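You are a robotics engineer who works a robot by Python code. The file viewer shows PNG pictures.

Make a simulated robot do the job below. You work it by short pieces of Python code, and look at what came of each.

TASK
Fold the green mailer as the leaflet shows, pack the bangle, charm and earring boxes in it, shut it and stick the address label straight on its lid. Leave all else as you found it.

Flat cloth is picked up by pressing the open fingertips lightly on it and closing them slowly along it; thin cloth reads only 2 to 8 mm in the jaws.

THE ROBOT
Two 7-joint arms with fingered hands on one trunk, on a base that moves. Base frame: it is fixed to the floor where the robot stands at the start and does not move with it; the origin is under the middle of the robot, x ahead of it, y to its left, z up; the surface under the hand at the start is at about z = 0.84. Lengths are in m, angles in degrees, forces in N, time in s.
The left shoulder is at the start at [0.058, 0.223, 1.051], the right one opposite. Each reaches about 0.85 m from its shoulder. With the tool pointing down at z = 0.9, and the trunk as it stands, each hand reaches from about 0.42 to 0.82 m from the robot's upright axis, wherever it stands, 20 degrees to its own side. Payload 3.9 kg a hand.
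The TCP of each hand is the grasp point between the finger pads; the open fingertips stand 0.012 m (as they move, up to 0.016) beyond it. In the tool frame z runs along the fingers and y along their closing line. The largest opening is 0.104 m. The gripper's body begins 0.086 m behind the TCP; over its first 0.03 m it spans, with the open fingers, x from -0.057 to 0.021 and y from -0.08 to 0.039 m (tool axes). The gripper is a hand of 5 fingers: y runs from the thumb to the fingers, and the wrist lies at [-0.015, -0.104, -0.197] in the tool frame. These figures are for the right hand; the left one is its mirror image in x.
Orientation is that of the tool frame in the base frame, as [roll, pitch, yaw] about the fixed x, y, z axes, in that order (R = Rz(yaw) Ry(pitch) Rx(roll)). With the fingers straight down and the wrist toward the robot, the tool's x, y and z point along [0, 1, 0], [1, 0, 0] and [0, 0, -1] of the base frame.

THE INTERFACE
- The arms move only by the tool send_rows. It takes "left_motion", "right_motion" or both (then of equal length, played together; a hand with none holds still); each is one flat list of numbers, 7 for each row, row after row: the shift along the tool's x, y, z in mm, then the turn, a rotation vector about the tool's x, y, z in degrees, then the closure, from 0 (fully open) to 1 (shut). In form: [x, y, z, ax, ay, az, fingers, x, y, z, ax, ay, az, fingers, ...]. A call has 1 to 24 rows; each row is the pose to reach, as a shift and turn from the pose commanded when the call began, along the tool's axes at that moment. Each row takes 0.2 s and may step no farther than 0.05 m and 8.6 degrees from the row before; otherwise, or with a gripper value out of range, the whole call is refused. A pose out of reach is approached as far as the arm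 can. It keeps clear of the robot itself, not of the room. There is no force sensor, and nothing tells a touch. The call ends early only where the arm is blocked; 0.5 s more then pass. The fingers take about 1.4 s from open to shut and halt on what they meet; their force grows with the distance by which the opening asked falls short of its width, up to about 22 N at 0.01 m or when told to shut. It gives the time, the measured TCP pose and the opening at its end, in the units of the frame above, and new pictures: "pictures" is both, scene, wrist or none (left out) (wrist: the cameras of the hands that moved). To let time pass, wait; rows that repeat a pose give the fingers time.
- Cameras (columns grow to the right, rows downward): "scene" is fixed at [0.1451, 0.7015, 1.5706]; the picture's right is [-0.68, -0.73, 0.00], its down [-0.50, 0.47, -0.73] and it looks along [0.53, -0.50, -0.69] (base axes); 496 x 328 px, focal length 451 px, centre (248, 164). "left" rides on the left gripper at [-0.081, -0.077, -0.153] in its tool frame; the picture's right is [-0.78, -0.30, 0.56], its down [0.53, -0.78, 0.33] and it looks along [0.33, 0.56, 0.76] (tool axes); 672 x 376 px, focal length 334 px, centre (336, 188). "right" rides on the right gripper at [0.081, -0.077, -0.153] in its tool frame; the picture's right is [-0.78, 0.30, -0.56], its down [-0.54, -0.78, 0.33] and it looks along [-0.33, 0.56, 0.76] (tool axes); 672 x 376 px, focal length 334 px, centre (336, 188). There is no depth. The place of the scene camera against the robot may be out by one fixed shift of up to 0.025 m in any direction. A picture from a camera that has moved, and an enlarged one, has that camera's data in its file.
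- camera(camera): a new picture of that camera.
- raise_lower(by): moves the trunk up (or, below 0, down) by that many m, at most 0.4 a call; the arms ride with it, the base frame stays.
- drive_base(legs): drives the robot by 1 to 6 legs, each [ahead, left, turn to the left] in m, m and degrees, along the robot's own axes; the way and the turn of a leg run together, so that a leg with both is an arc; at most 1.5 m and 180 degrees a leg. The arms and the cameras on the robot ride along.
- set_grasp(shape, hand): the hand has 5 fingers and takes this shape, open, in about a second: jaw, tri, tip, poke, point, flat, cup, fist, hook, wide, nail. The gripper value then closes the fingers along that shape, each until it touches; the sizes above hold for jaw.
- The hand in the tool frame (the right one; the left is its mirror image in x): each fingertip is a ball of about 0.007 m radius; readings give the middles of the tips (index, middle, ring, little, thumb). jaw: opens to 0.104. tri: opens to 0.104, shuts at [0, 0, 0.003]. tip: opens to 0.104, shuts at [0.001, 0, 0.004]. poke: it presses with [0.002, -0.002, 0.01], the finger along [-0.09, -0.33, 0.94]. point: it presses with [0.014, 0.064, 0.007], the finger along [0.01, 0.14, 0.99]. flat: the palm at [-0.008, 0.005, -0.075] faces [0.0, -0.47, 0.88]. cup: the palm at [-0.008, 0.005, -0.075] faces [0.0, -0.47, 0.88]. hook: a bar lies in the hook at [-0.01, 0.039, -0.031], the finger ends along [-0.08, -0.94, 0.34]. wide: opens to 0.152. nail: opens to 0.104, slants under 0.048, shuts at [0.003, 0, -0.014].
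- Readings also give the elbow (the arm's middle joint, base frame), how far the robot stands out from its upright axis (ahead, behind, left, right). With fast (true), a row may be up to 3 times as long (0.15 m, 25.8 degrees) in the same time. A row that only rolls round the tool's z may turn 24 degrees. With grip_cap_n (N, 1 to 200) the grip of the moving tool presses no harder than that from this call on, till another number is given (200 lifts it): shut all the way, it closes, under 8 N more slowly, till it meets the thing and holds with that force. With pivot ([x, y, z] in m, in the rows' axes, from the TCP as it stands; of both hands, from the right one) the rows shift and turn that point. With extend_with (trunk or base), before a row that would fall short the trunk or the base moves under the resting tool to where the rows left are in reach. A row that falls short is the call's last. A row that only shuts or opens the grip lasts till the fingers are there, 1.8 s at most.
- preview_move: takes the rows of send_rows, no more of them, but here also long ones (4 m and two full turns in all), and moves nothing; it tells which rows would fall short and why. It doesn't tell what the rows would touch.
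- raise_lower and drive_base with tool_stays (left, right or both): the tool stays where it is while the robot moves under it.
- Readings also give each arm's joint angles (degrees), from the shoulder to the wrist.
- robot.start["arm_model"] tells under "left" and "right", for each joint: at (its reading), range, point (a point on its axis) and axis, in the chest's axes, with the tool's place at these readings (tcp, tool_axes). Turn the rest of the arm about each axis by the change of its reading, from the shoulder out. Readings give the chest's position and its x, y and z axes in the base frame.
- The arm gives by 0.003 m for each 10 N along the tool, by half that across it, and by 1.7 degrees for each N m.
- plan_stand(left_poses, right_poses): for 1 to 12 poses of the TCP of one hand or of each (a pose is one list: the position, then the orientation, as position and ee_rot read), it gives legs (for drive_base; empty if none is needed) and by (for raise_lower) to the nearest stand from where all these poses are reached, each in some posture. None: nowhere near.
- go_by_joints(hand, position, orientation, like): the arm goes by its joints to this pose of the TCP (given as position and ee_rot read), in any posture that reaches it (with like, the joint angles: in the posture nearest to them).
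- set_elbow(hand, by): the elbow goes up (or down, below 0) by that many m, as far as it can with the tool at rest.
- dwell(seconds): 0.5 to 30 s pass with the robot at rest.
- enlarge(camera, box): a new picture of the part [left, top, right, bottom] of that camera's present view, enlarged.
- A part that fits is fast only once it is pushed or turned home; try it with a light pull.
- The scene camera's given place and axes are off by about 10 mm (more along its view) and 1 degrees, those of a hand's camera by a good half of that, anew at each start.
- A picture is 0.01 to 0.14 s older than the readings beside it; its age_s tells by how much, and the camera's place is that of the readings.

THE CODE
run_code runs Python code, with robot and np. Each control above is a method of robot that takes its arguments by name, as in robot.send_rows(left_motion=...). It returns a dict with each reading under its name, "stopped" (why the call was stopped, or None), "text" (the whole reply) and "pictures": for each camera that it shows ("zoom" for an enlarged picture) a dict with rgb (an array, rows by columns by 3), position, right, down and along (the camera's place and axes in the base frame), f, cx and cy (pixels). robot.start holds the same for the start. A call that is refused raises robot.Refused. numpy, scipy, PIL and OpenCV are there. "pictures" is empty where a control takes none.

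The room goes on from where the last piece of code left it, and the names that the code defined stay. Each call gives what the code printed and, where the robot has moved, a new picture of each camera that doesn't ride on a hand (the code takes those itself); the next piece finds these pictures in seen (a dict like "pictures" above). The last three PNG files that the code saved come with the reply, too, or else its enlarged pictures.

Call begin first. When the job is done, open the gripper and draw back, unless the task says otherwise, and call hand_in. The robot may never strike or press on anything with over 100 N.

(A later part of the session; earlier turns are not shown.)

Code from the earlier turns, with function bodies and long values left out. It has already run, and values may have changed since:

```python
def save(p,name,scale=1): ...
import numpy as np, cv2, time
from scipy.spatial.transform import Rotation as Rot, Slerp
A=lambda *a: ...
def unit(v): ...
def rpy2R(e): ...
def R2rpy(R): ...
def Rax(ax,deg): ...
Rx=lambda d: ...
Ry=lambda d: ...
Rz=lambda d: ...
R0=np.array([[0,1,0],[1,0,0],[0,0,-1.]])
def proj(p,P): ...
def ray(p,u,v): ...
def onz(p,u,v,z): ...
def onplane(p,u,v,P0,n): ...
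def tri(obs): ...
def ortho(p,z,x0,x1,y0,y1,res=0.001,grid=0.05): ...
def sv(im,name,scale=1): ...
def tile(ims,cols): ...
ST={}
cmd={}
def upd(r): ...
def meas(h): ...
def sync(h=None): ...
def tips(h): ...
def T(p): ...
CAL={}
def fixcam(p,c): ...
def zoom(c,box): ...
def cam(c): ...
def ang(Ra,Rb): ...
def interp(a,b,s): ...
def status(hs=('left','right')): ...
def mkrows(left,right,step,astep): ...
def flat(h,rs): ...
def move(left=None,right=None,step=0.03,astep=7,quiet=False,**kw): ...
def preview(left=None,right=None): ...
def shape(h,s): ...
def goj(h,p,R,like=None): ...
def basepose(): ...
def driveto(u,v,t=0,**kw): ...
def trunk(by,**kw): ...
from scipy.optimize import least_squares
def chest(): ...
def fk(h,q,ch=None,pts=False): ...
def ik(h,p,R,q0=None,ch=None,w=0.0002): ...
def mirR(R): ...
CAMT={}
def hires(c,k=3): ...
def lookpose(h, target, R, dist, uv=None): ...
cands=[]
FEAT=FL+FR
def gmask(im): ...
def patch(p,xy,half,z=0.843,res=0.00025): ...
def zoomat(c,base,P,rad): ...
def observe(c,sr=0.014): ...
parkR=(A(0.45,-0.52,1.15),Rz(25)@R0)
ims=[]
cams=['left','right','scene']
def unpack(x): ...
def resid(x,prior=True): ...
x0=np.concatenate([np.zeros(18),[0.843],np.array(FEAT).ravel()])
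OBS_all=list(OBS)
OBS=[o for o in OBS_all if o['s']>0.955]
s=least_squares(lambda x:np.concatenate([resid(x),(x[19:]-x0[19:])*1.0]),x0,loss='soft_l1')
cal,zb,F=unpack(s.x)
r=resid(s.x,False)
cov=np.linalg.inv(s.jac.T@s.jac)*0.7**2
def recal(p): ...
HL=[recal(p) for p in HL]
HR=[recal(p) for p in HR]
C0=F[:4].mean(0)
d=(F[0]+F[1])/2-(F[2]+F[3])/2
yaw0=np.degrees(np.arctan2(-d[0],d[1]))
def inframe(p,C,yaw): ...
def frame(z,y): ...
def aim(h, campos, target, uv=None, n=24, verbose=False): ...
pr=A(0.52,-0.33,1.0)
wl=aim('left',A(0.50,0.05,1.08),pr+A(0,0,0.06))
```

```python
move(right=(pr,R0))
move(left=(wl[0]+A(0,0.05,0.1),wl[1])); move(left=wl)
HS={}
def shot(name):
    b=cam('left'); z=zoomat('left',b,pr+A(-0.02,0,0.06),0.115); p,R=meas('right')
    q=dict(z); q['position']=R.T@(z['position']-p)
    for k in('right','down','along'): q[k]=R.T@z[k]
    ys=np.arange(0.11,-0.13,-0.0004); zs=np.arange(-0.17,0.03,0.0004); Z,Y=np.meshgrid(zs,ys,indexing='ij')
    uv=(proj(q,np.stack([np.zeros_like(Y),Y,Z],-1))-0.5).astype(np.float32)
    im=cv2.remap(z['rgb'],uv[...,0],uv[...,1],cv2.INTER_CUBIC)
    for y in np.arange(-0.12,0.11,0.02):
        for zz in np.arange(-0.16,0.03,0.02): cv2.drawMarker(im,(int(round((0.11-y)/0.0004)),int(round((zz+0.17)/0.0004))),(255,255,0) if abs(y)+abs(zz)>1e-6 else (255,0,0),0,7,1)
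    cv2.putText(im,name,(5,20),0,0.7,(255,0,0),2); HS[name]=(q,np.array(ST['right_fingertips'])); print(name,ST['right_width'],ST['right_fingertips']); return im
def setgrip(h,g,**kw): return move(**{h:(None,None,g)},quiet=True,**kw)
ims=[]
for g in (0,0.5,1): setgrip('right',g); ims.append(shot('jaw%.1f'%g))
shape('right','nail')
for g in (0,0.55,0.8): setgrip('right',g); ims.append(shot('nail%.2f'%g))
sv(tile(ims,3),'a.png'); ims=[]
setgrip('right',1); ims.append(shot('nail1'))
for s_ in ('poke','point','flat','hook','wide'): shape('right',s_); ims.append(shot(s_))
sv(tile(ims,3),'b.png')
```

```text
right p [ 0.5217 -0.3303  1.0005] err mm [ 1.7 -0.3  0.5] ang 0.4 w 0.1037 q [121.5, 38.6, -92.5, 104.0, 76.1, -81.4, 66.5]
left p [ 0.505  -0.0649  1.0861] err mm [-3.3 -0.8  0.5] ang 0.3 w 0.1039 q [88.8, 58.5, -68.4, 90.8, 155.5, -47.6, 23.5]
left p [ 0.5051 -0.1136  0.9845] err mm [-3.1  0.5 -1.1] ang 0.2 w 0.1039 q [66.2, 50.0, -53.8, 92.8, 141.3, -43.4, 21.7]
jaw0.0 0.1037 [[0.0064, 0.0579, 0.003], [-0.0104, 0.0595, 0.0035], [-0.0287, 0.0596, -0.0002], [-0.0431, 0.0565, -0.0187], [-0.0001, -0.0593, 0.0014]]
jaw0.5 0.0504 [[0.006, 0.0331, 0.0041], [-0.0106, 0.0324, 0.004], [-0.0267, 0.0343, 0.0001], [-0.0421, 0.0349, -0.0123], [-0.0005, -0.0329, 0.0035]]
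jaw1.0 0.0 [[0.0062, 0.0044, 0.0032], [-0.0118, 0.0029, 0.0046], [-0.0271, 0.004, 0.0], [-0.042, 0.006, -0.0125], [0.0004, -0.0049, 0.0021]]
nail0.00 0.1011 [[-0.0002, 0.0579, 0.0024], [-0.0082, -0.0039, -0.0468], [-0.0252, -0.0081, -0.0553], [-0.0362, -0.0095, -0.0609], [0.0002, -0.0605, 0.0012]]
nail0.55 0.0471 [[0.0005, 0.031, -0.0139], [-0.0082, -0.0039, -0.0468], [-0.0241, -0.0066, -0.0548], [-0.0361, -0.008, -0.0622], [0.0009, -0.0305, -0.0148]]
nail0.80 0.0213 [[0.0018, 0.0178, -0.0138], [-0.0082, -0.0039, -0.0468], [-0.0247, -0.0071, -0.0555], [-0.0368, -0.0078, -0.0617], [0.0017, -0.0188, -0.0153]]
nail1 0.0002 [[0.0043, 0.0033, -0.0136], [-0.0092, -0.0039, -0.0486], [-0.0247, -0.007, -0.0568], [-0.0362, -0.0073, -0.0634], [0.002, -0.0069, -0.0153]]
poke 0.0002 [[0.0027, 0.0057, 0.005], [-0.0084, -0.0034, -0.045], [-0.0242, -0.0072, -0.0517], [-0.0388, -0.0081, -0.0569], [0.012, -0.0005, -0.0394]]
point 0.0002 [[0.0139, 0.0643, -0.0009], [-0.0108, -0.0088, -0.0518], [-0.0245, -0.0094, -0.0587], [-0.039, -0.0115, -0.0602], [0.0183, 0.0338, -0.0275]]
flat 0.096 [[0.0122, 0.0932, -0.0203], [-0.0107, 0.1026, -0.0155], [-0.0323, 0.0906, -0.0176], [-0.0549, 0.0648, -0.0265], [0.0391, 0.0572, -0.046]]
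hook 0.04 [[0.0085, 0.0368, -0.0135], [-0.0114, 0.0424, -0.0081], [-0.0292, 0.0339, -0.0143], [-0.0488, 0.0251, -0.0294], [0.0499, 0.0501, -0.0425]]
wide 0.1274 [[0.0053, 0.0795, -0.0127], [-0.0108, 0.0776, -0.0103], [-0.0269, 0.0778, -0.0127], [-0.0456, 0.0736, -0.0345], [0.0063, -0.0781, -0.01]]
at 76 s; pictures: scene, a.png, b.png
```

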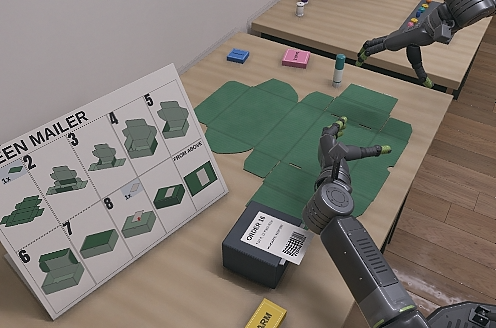

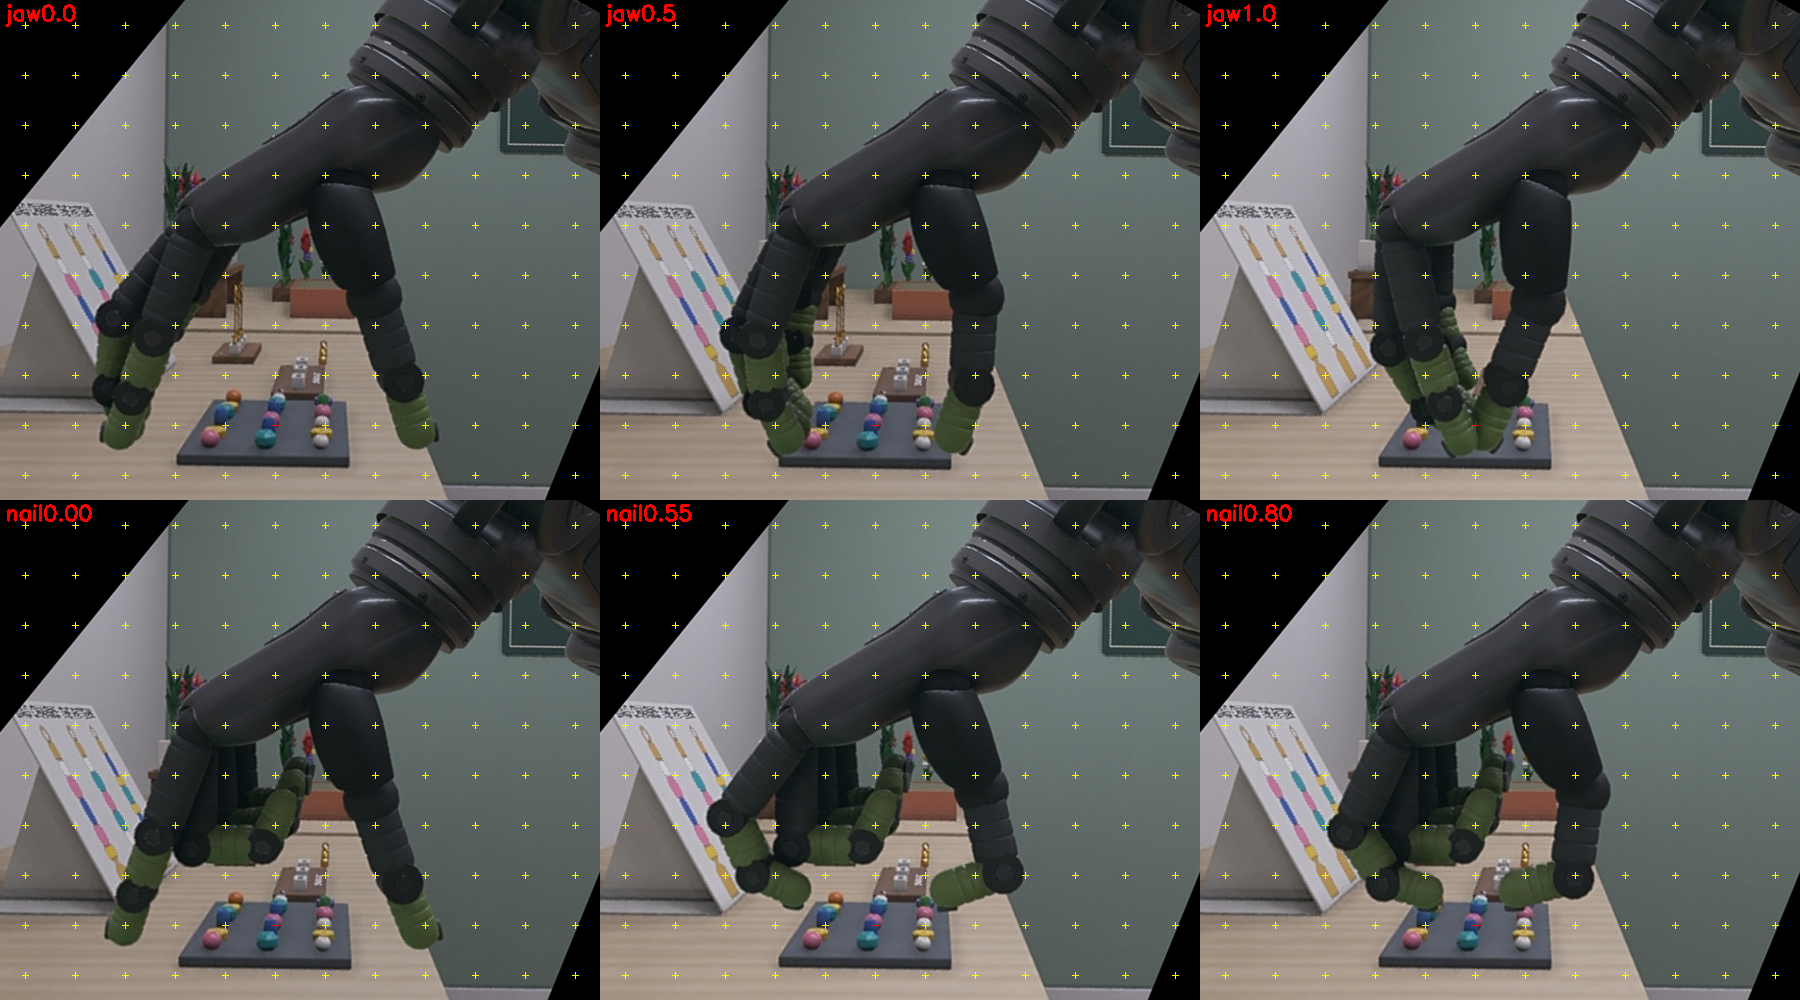

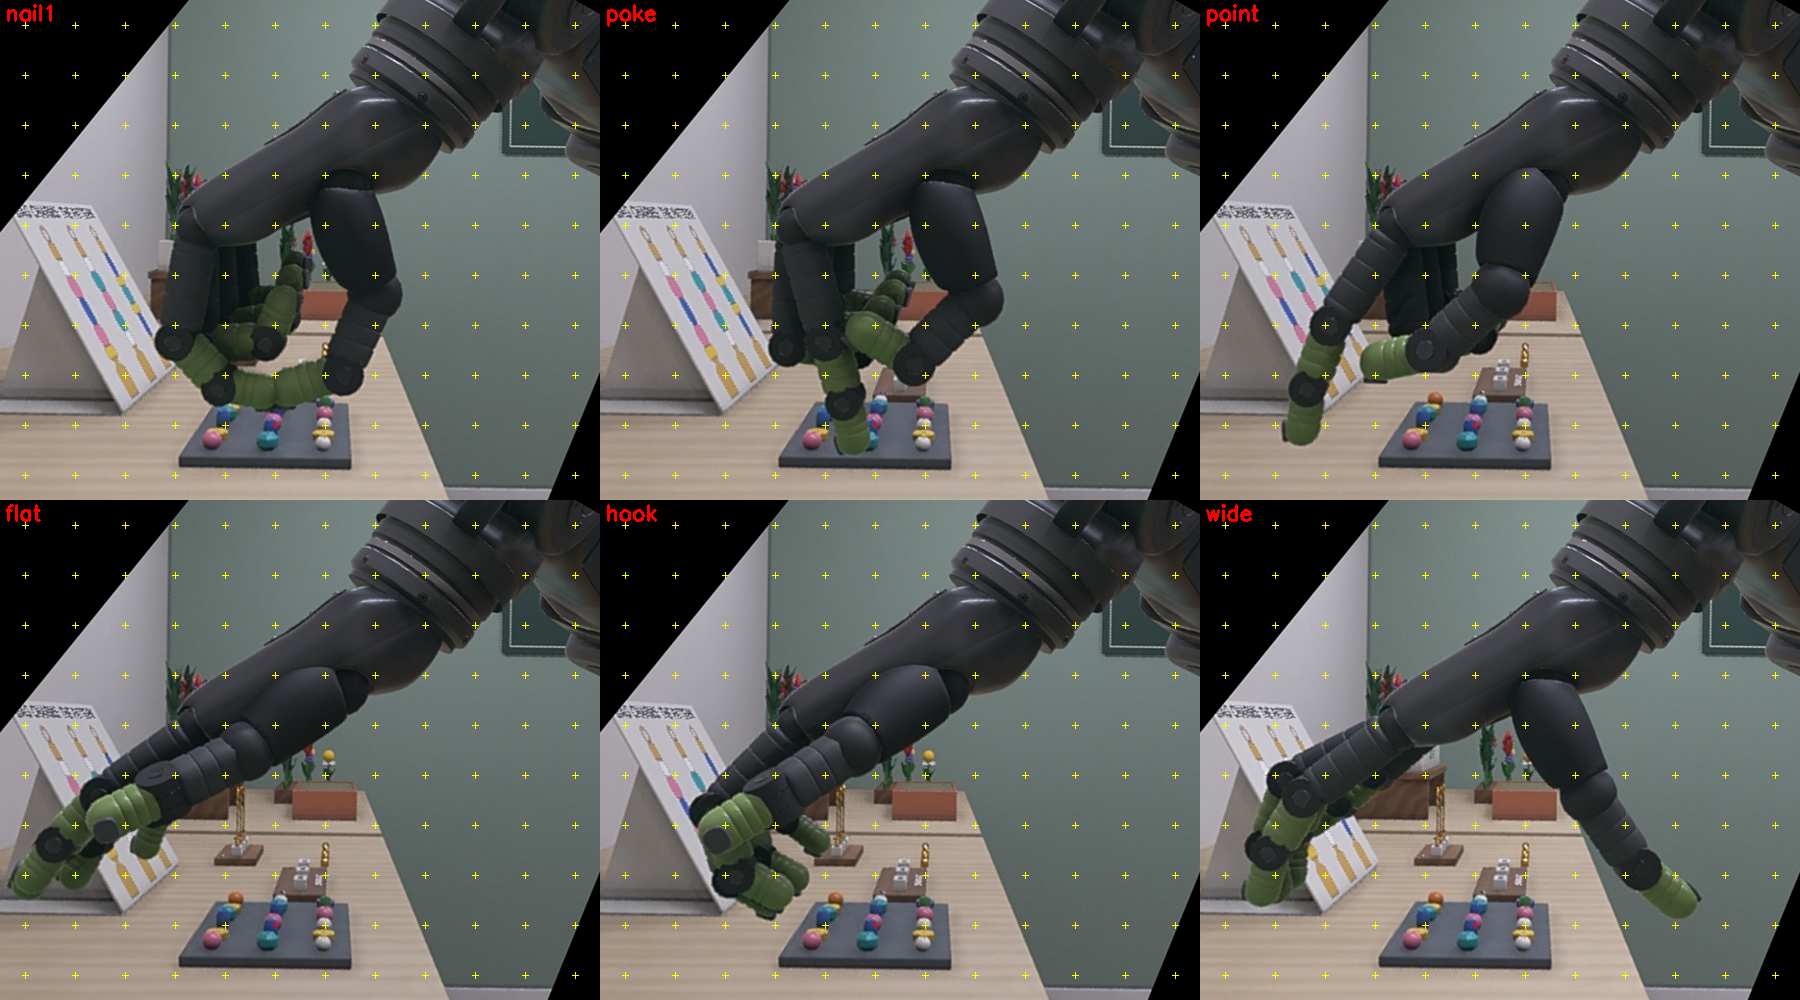

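```python
shape('right','nail'); setgrip('right',0.56)
b=cam('left'); tp=tips('right')
ims=[zoomat('left',b,tp[0],0.02),zoomat('left',b,tp[4],0.02)]
for z,i in zip(ims,(0,4)):
    u,v=proj(z,tp[i]); z['rgb']=z['rgb'].copy(); cv2.circle(z['rgb'],(int(u),int(v)),int(0.007*z['f']/((tp[i]-z['position'])@z['along'])),(255,0,0),1)
sv(tile(ims,2),'a.png',1.3)
S=hires('scene',4); sv(S,'b.png',0.8)
sv(ortho(S,0.8415,0.35,1.25,-0.75,0.5,res=0.0008),'c.png')
```

```text
at 79 s; pictures: scene, a.png, b.png, c.png
```

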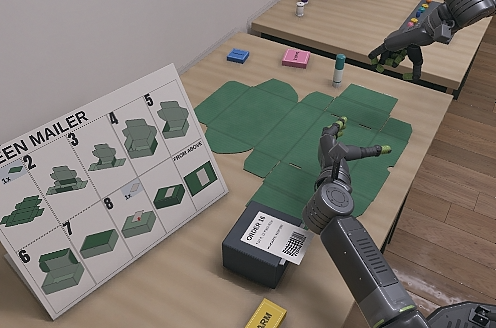

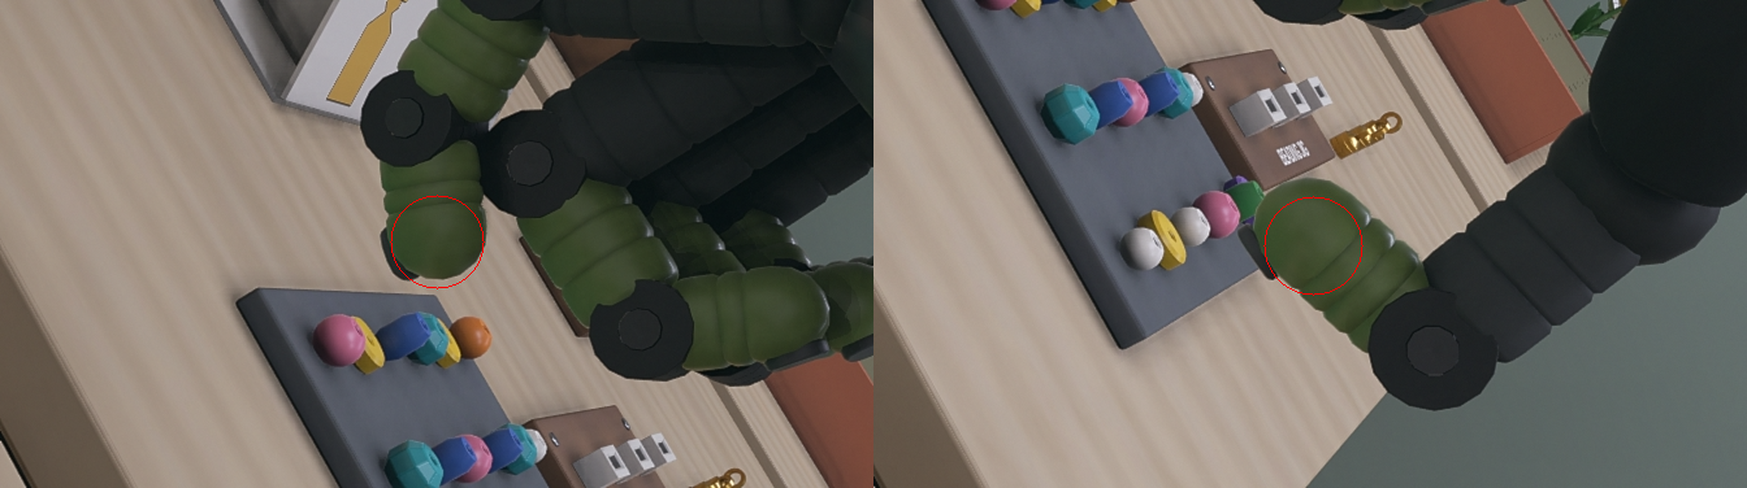

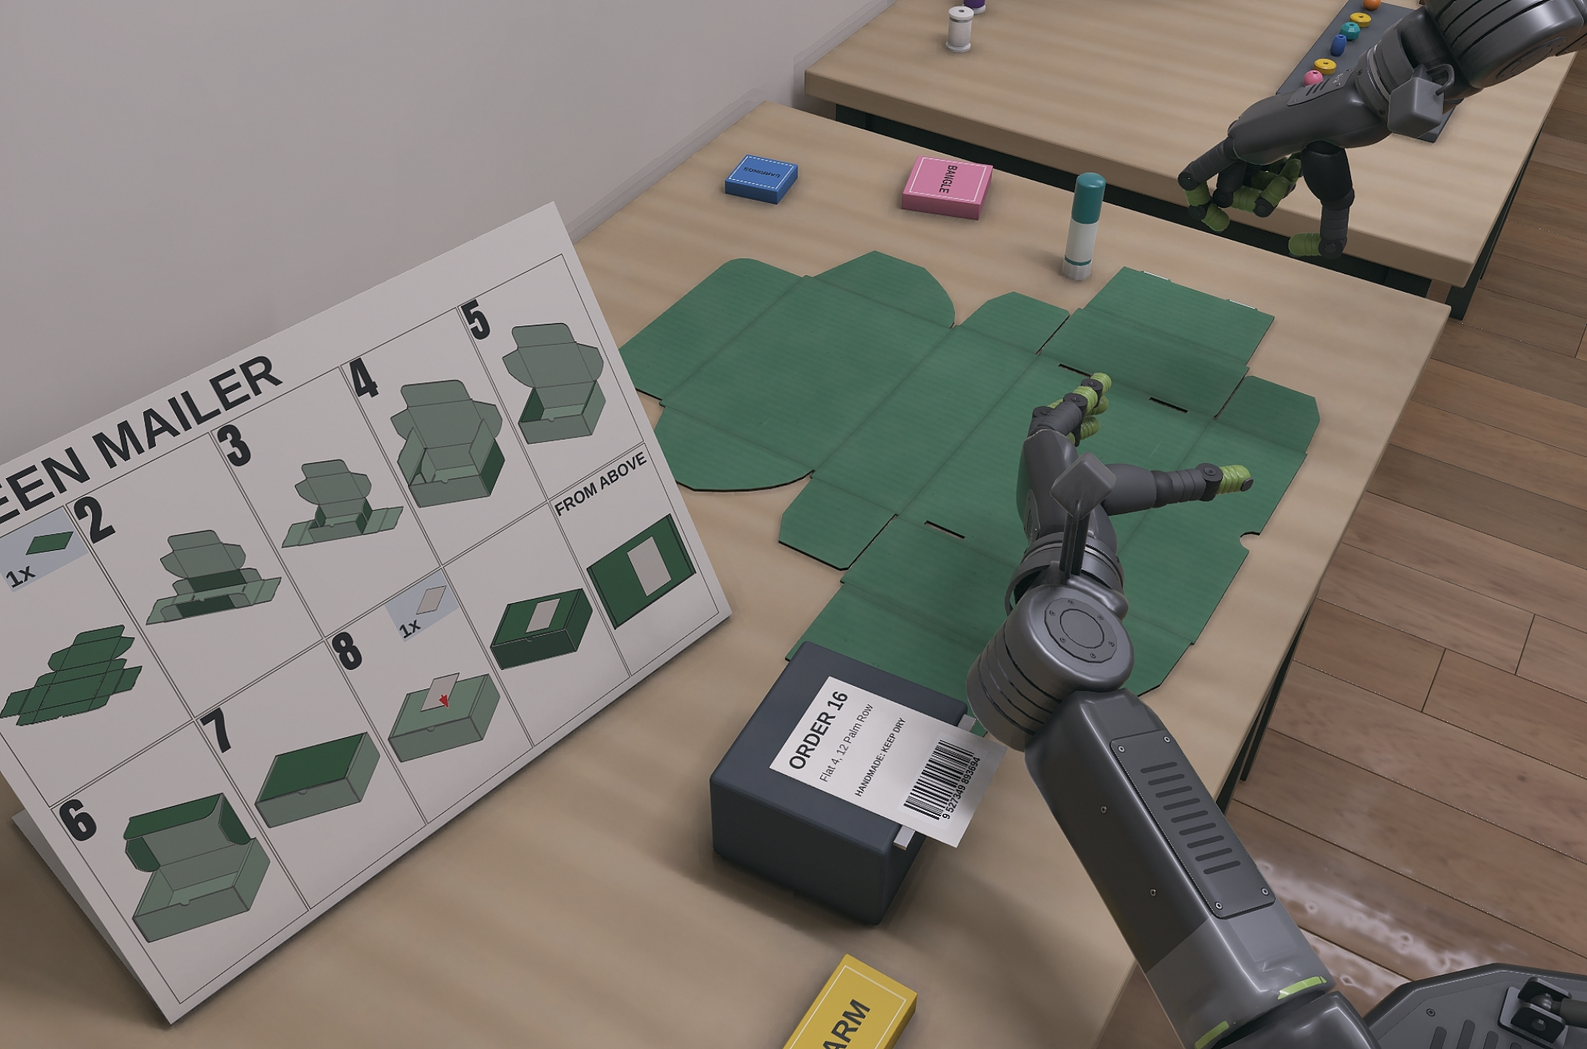

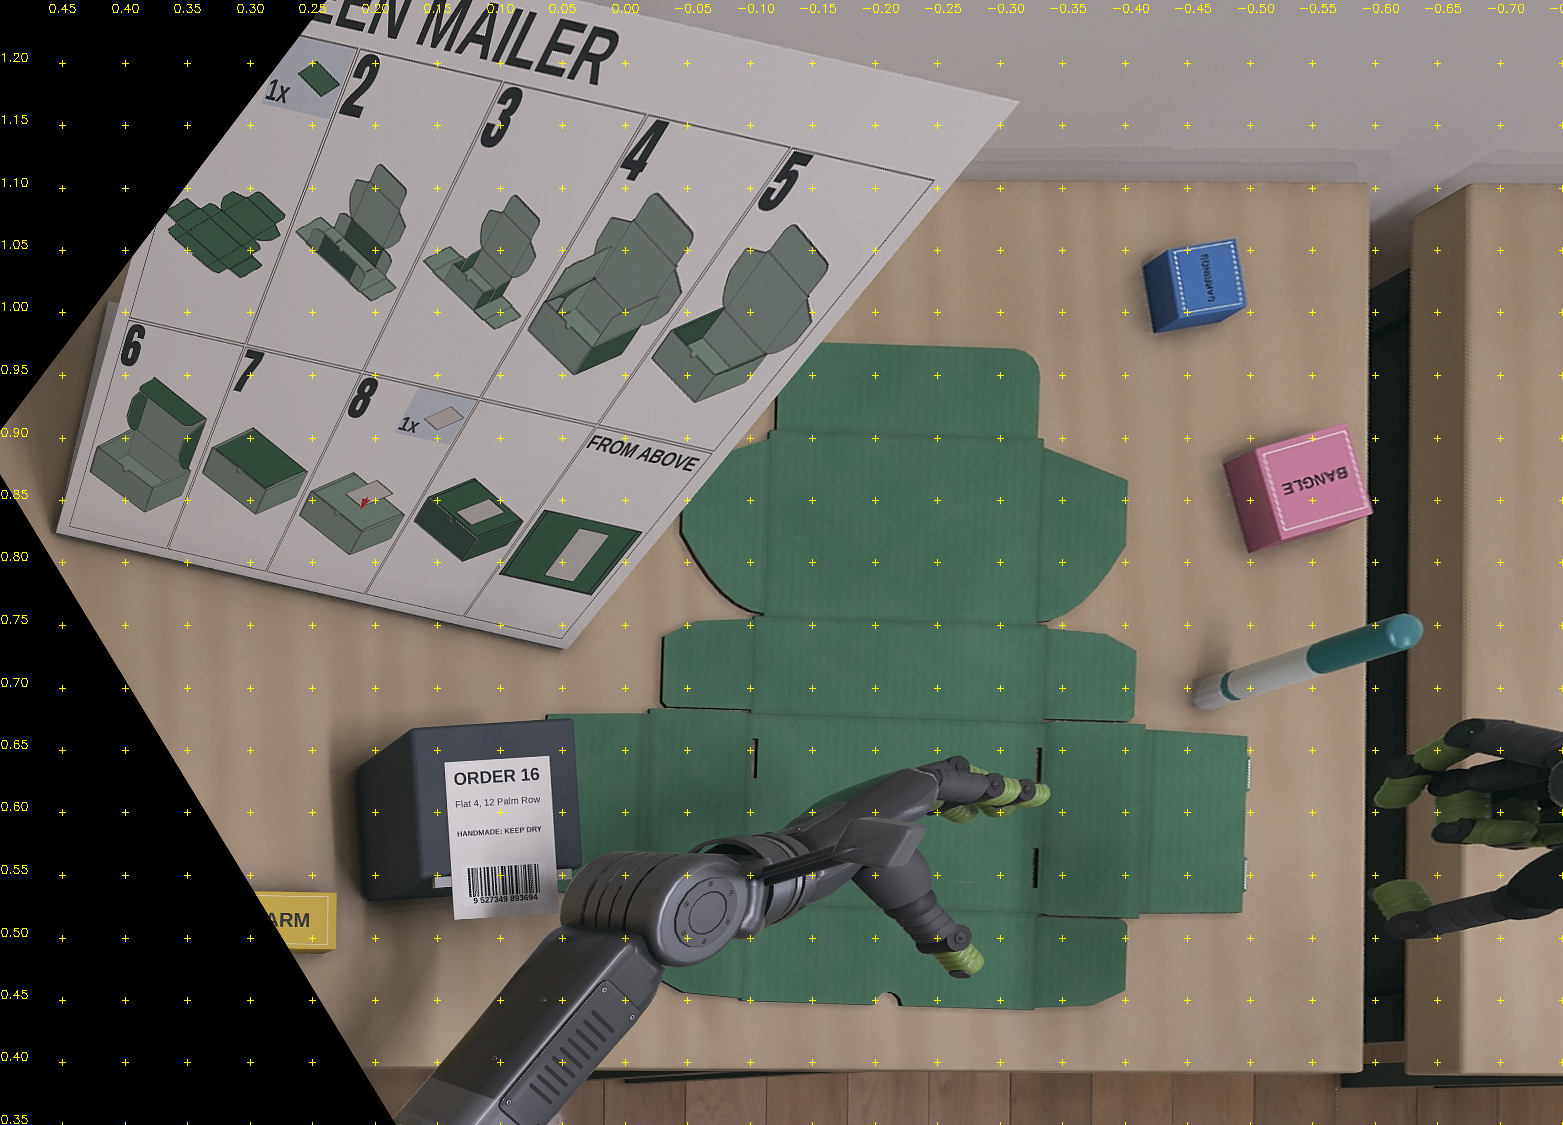

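```python
lib4 = r'''
ZT=0.8417; TK=0.0026
def _m(poly,s): return [(x,y*s) for x,y in poly]
PAN={}
# name: parent, hinge point (x,y), outward dir (x,y), polygon
PAN['base']=(None,None,None,[(-.0762,-.1215),(-.0762,.1215),(.0762,.1215),(.0762,-.1215)])
PAN['F']=('base',(-.0762,0),(-1,0),[(-.0762,-.1185),(-.1537,-.1185),(-.1537,-.012),(-.146,-.009),(-.1425,0),(-.146,.009),(-.1537,.012),(-.1537,.1185),(-.0762,.1185)])
PAN['B']=('base',(.0762,0),(1,0),[(.0762,-.1185),(.1537,-.1185),(.1537,.1185),(.0762,.1185)])
PAN['lid']=('B',(.1537,0),(1,0),[(.1537,-.111),(.3027,-.111),(.3027,.111),(.1537,.111)])
PAN['tuck']=('lid',(.3027,0),(1,0),[(.3027,-.1065),(.352,-.1065),(.363,-.1035),(.371,-.0955),(.374,-.085),(.374,.085),(.371,.0955),(.363,.1035),(.352,.1065),(.3027,.1065)])
for _n,_s in(('L',1),('R',-1)):
    _e=[(.079,.1185),(.079,.1865),(.0825,.190),(.1358,.190),(.148,.165),(.1515,.1185)]
    PAN['eB'+_n]=('B',(0,.1185*_s),(0,_s),_m(_e,_s))
    PAN['eF'+_n]=('F',(0,.1185*_s),(0,_s),_m([(-x,y) for x,y in _e],_s))
    PAN['o'+_n]=('base',(0,.1215*_s),(0,_s),_m([(-.0775,.1215),(-.0775,.2),(.0775,.2),(.0775,.1215)],_s))
    PAN['s'+_n]=('o'+_n,(0,.2*_s),(0,_s),_m([(-.0735,.2),(-.0735,.206),(.0735,.206),(.0735,.2)],_s))
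    PAN['i'+_n]=('s'+_n,(0,.206*_s),(0,_s),_m([(-.0735,.206),(-.0705,.2815),(-.055,.2815),(-.052,.2845),(-.028,.2845),(-.025,.2815),(.025,.2815),(.028,.2845),(.052,.2845),(.055,.2815),(.0705,.2815),(.0735,.206)],_s))
    PAN['w'+_n]=('lid',(0,.111*_s),(0,_s),_m([(.1565,.111),(.158,.122),(.164,.135),(.173,.146),(.185,.157),(.2,.168),(.218,.179),(.272,.179),(.295,.111)],_s))
def boxT(M):
    R=Rz(M['yaw'])@Ry(M.get('pitch',0))@Rx(M.get('roll',0)); return R,A(M['x'],M['y'],ZT+TK/2+M.get('dz',0))
def panT(M,n):
    par,hp,od,_=PAN[n]
    if par is None: return boxT(M)
    R,t=panT(M,par); hp=A(hp[0],hp[1],0); Rh=Rax(np.cross(A(od[0],od[1],0),[0,0,1]),M.get(n,0))
    return R@Rh,t+R@(hp-Rh@hp)
def PP(M,n,x,y,z=0): R,t=panT(M,n); return R@A(x,y,z)+t
def BW(M,x,y,z): R,t=boxT(M); return R@A(x,y,z-TK/2)+t   # box frame, z over the table
def WB(M,P): R,t=boxT(M); return (np.array(P)-t)@R+A(0,0,TK/2)
def poly3(M,n,z=0): R,t=panT(M,n); return np.array([(x,y,z) for x,y in PAN[n][3]])@R.T+t
def overlay(p,M,scale=1,names=None,col=(255,255,0),pts=()):
    im=cv2.resize(p['rgb'],None,fx=scale,fy=scale,interpolation=cv2.INTER_CUBIC)
    for n in (names if names is not None else PAN):
        P=poly3(M,n)
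        if ((P-p['position'])@p['along']).min()<0.02: continue
        cv2.polylines(im,[np.round(proj(p,P)*scale*8).astype(np.int32)],True,col,1,cv2.LINE_AA,3)
    for P in pts:
        u,v=proj(p,P)*scale; cv2.circle(im,(int(u),int(v)),3,(255,0,0),-1)
    return im
def ftip(h,i): return np.array(ST[h+'_fingertips'][i])
def at(P,R,o): return (np.array(P)-R@np.array(o),R)
def settle(h,want=None):
    # free air: correct the command so that the measured position is the wanted one
    want=cmd[h][0].copy() if want is None else want
    e=meas(h)[0]-want; move(**{h:(cmd[h][0]-e,None)},quiet=True); return meas(h)[0]-cmd[h][0]
def nudge(h,d,step=0.01,**kw): return move(**{h:(cmd[h][0]+np.array(d,float),None)},step=step,**kw)
'''
open('lib4.py','w').write(lib4); exec(lib4)
M={'x':C0[0]+0.0003,'y':C0[1]-0.0003,'yaw':yaw0}
shape('right','jaw')
move(right=(A(0.42,-0.42,1.03),R0),left=(wl[0]+A(0,0.05,0.08),Rz(-75)@R0))
setgrip('left',0.4)
RLh=Rz(-75)@R0
move(left=(BW(M,0.015,0.05,0.04),RLh))
print(ST['left_fingertips'])
move(left=(BW(M,0.015,0.05,0.02),RLh),step=0.01)
for k in range(8):
    nudge('left',(0,0,-0.0015),quiet=True); print(round(cmd['left'][0][2],4),meas('left')[0],tips('left')[:,2],np.array(ST['left_fingertips'])[[0,1,4],2])
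    if meas('left')[0][2]-cmd['left'][0][2]>0.003: break
sv(overlay(cam('left'),M,1.5),'a.png');sv(overlay(cam('right'),M,1.5),'b.png')
```

```text
left p [ 0.5074 -0.0638  1.0665] err mm [-0.9  0.3  0.9] ang 0.0 w 0.1039 q [105.5, 36.9, -60.4, 80.5, 107.2, -90.6, -24.5]
right p [ 0.4199 -0.4205  1.0293] err mm [-0.1 -0.5 -0.7] ang 0.4 w 0.1033 q [128.0, 60.1, -87.4, 123.8, 84.3, -88.3, 63.6]
left p [ 0.6145 -0.1631  0.8844] err mm [-1.1  0.2  2.7] ang 0.1 w 0.063 q [92.6, 17.6, -69.4, 56.6, 97.3, -72.6, -39.8]
[[-0.0051, 0.038, 0.0038], [0.0112, 0.0379, 0.0041], [0.0274, 0.0396, 0.0], [0.0411, 0.0413, -0.0112], [0.0004, -0.0389, 0.0032]]
left p [ 0.6117 -0.1637  0.8622] err mm [-4.  -0.5  0.5] ang 0.1 w 0.063 q [90.5, 18.0, -69.6, 57.5, 96.3, -71.0, -40.1]
0.8602 [ 0.6118 -0.1646  0.8608] [0.857  0.8567 0.8608 0.872  0.8576] [0.0038 0.0041 0.0032]
0.8587 [ 0.6121 -0.1649  0.8591] [0.8553 0.855  0.8591 0.8703 0.8559] [0.0038 0.0041 0.0032]
0.8572 [ 0.6132 -0.164   0.8565] [0.8527 0.8524 0.8565 0.8677 0.8533] [0.0038 0.0041 0.0032]
0.8557 [ 0.6126 -0.1638  0.8557] [0.8519 0.8516 0.8557 0.8669 0.8525] [0.0038 0.0041 0.0032]
0.8542 [ 0.6123 -0.163   0.8546] [0.8509 0.8506 0.8547 0.8659 0.8513] [0.0038 0.0041 0.0032]
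0.8527 [ 0.6124 -0.1631  0.8545] [0.8508 0.8505 0.8546 0.8658 0.8512] [0.0038 0.0041 0.0032]
0.8512 [ 0.6123 -0.1632  0.8544] [0.8507 0.8505 0.8546 0.8658 0.8511] [0.0038 0.0041 0.0032]
at 93 s; pictures: scene, a.png, b.png
```

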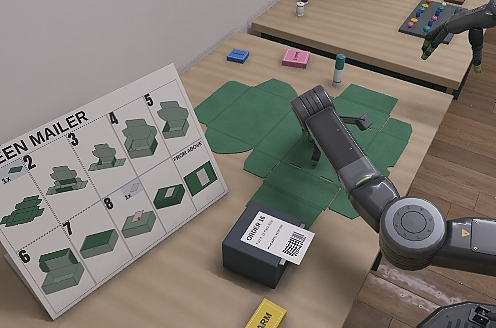

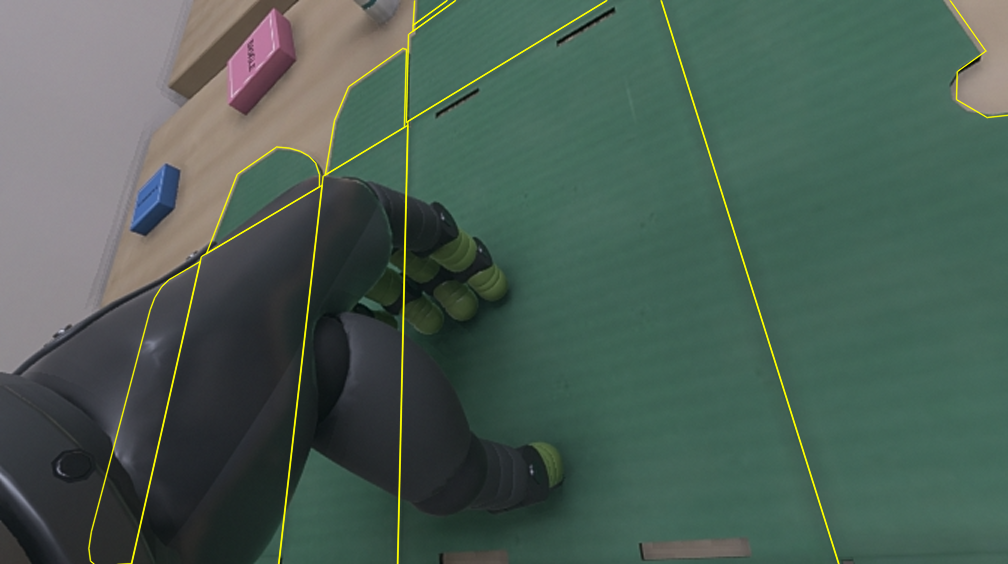

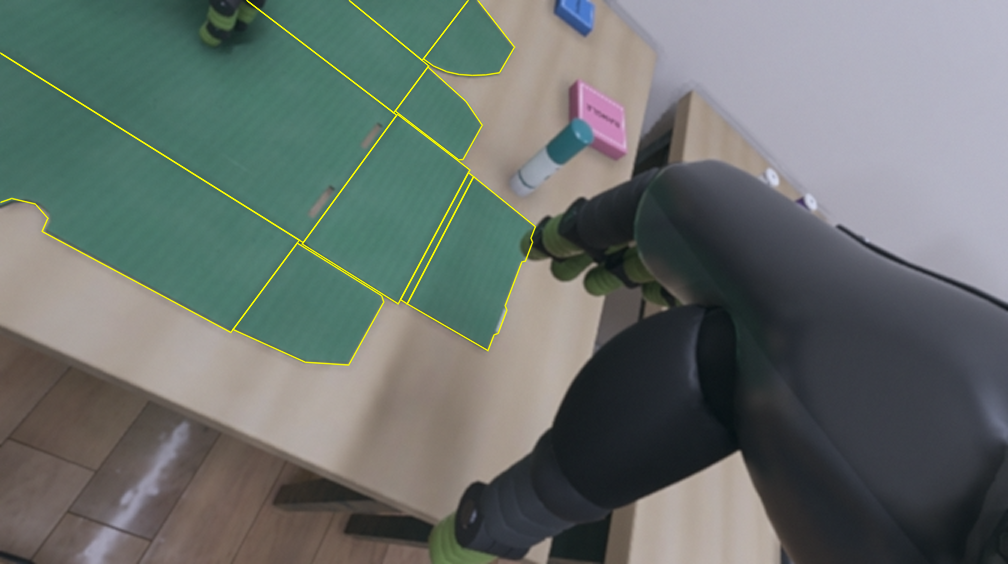

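```python
shape('right','nail'); setgrip('right',0.56); print(ST['right_fingertips'])
oth=ftip('right',4)
Rn=Rz(M['yaw'])@Ry(-4)@R0
move(right=at(BW(M,-0.172,-0.035,0.05),Rn,oth))
move(right=at(BW(M,-0.172,-0.035,0.014),Rn,oth),step=0.015)
def touch(h,d,n,thr=0.001,idx=0,verbose=True):
    d=np.array(d,float); u=unit(d); e0=(meas(h)[0]-cmd[h][0])@u
    for k in range(n):
        nudge(h,d,quiet=True); e=(meas(h)[0]-cmd[h][0])@u
        if verbose: print('  cmd',cmd[h][0],'lag %.1f'%((e0-e)*1000),'tip',WB(M,tips(h)[idx]))
        if e0-e>thr: return True
    return False
touch('right',(0,0,-0.001),10,0.0015,4)
def look(c,P,rad):
    return zoomat(c,cam(c),P,rad)
sv(tile([look('left',tips('right')[4],0.03),look('right',tips('right')[4],0.03)],2),'a.png')
```

```text
[[0.0002, 0.0296, -0.0136], [-0.0084, -0.0036, -0.0468], [-0.0249, -0.007, -0.0543], [-0.0358, -0.0076, -0.0623], [0.0001, -0.0306, -0.0148]]
right p [ 0.4577 -0.2442  0.8789] err mm [-0.1 -0.4 -0.2] ang 0.2 w 0.0458 q [112.3, 26.8, -100.2, 120.0, 56.8, -85.1, 98.4]
right p [ 0.4561 -0.2442  0.843 ] err mm [-1.7 -0.4 -0.1] ang 0.1 w 0.0458 q [108.1, 26.2, -102.7, 120.0, 51.3, -84.2, 100.6]
  cmd [ 0.4578 -0.2438  0.8421] lag 0.2 tip [-0.1724 -0.0349  0.0132]
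  cmd [ 0.4578 -0.2438  0.8411] lag -0.8 tip [-0.172  -0.0343  0.0112]
  cmd [ 0.4578 -0.2438  0.8401] lag -0.2 tip [-0.1724 -0.0336  0.0108]
  cmd [ 0.4578 -0.2438  0.8391] lag 0.1 tip [-0.1718 -0.034   0.0101]
  cmd [ 0.4578 -0.2438  0.8381] lag 0.0 tip [-0.1724 -0.0344  0.009 ]
  cmd [ 0.4578 -0.2438  0.8371] lag -0.1 tip [-0.1726 -0.0357  0.0079]
  cmd [ 0.4578 -0.2438  0.8361] lag -1.0 tip [-0.1718 -0.0357  0.006 ]
  cmd [ 0.4578 -0.2438  0.8351] lag -0.1 tip [-0.1718 -0.0357  0.0059]
  cmd [ 0.4578 -0.2438  0.8341] lag 1.3 tip [-0.1718 -0.0354  0.0063]
  cmd [ 0.4578 -0.2438  0.8331] lag 2.1 tip [-0.1719 -0.0348  0.0065]
Traceback (most recent call last):
  File "code19", line 17, in <module>
    sv(tile([look('left',tips('right')[4],0.03),look('right',tips('right')[4],0.03)],2),'a.png')
       ~~~~^^^^^^^^^^^^^^^^^^^^^^^^^^^^^^^^^^^^^^^^^^^^^^^^^^^^^^^^^^^^^^^^^^^^^^^^^^^^
AttributeError: 'NoneType' object has no attribute 'shape'
at 105 s; pictures: scene, 327_zoom.png
```

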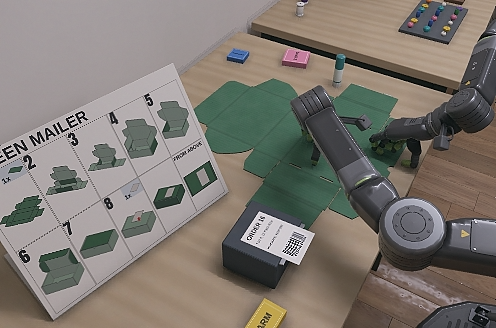

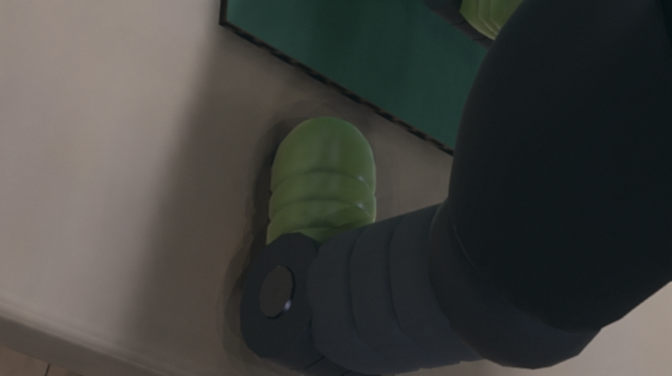

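```python
def look(c,P,rad):
    b=cam(c); z=zoomat(c,b,P,rad); return b if z is None else z
nudge('right',(0,0,0.0012),quiet=True)
fw=Rz(M['yaw'])@A(1,0,0); ims=[]
for k in range(6):
    nudge('right',fw*(0.008 if k==0 else 0.003),quiet=True)
    print(WB(M,tips('right')[4]),(meas('right')[0]-cmd['right'][0])*1000,ST['right_width'],ftip('right',4))
    if k>=2: ims+=[look('right',tips('right')[4]+fw*0.01,0.03),look('scene',tips('right')[4]+fw*0.01,0.03)]
sv(tile(ims,4),'a.png',0.7); status()
```

```text
[-0.1643 -0.0351  0.0061] [-0.0026 -1.0698  0.5294] 0.0462 [ 0.0009 -0.031  -0.015 ]
[-0.1617 -0.0339  0.0059] [-0.1988 -0.6413  0.7294] 0.0463 [ 0.0017 -0.0312 -0.0147]
[-0.161  -0.0344  0.0071] [-1.398  -0.4454  1.9294] 0.0467 [ 0.001  -0.0323 -0.0147]
[-0.1598 -0.0343  0.0073] [-3.2015 -0.1801  2.1294] 0.0472 [ 0.001  -0.0323 -0.0147]
[-0.1554 -0.0351  0.0068] [-3.1377 -0.6585  0.6294] 0.0462 [ 0.0007 -0.0309 -0.0156]
[-0.1507 -0.0346  0.0069] [-1.328   0.2352  1.8294] 0.0458 [ 0.0002 -0.0311 -0.0145]
left p [ 0.6146 -0.1633  0.8544] err mm [-1.1 -0.1  3.2] ang 0.2 w 0.0604 q [89.6, 17.7, -69.4, 56.7, 96.0, -70.3, -41.1]
right p [ 0.4795 -0.2442  0.8361] err mm [-1.3  0.2  1.8] ang 0.4 w 0.0458 q [106.6, 26.0, -103.5, 115.3, 50.3, -80.8, 97.6]
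at 109 s; pictures: scene, a.png
```

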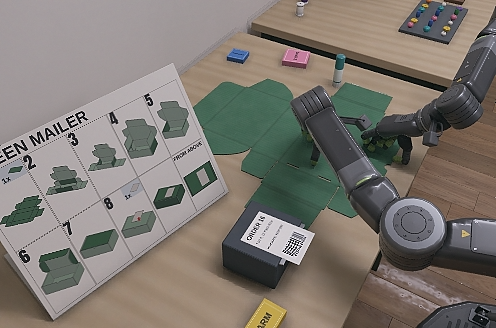

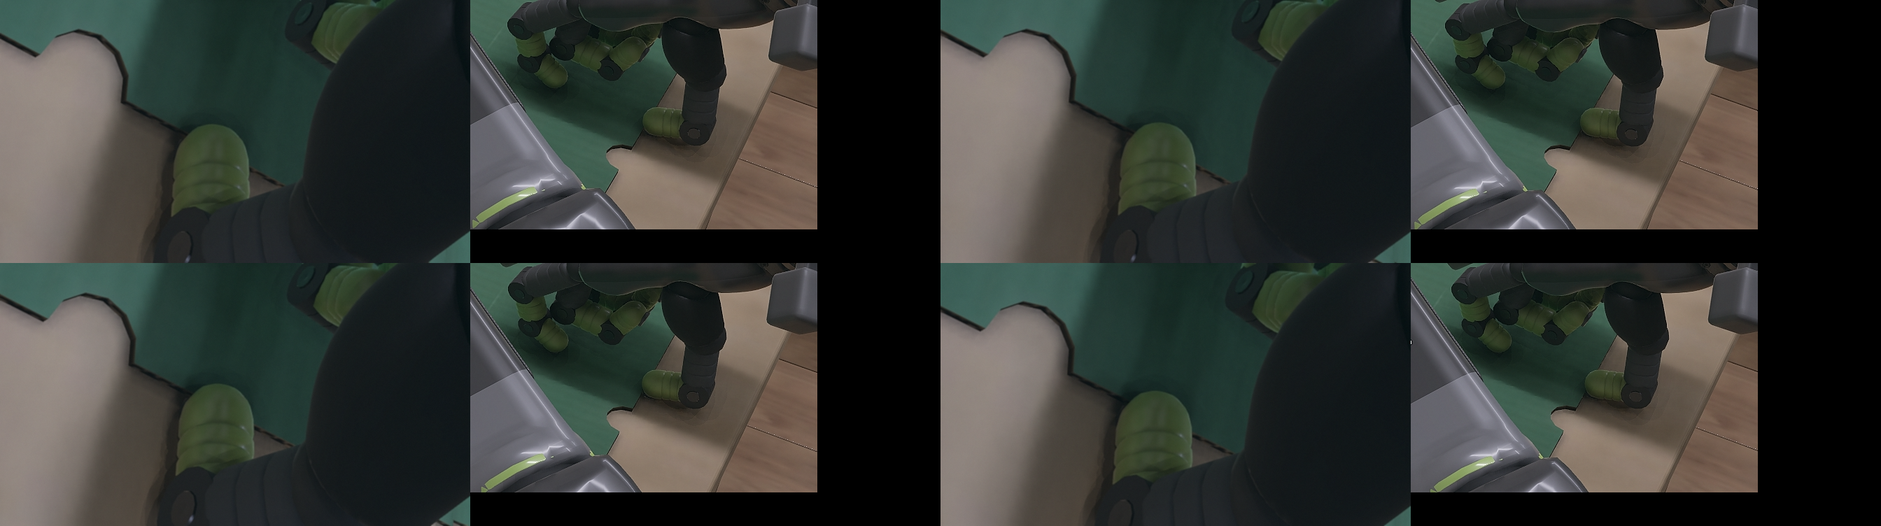

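```python
ims=[]
for d in ((0.001,0,0.004),(0.001,0,0.004)):
    nudge('right',d,step=0.002,quiet=True)
    print(WB(M,tips('right')[4]),(meas('right')[0]-cmd['right'][0])*1000,ST['right_width'],ftip('right',4))
    ims+=[look('right',tips('right')[4]+fw*0.01,0.04),look('scene',tips('right')[4]+fw*0.01,0.03)]
sv(tile(ims,2),'a.png'); sv(overlay(cam('left'),M,1.5),'b.png')
```

```text
[-0.1518 -0.033   0.0061] [-2.9867  0.8402 -2.0706] 0.045 [ 0.0012 -0.0315 -0.0137]
[-0.1488 -0.0335  0.0117] [-1.5984 -0.989  -0.9706] 0.0452 [ 0.0024 -0.0309 -0.0141]
at 111 s; pictures: scene, a.png, b.png
```

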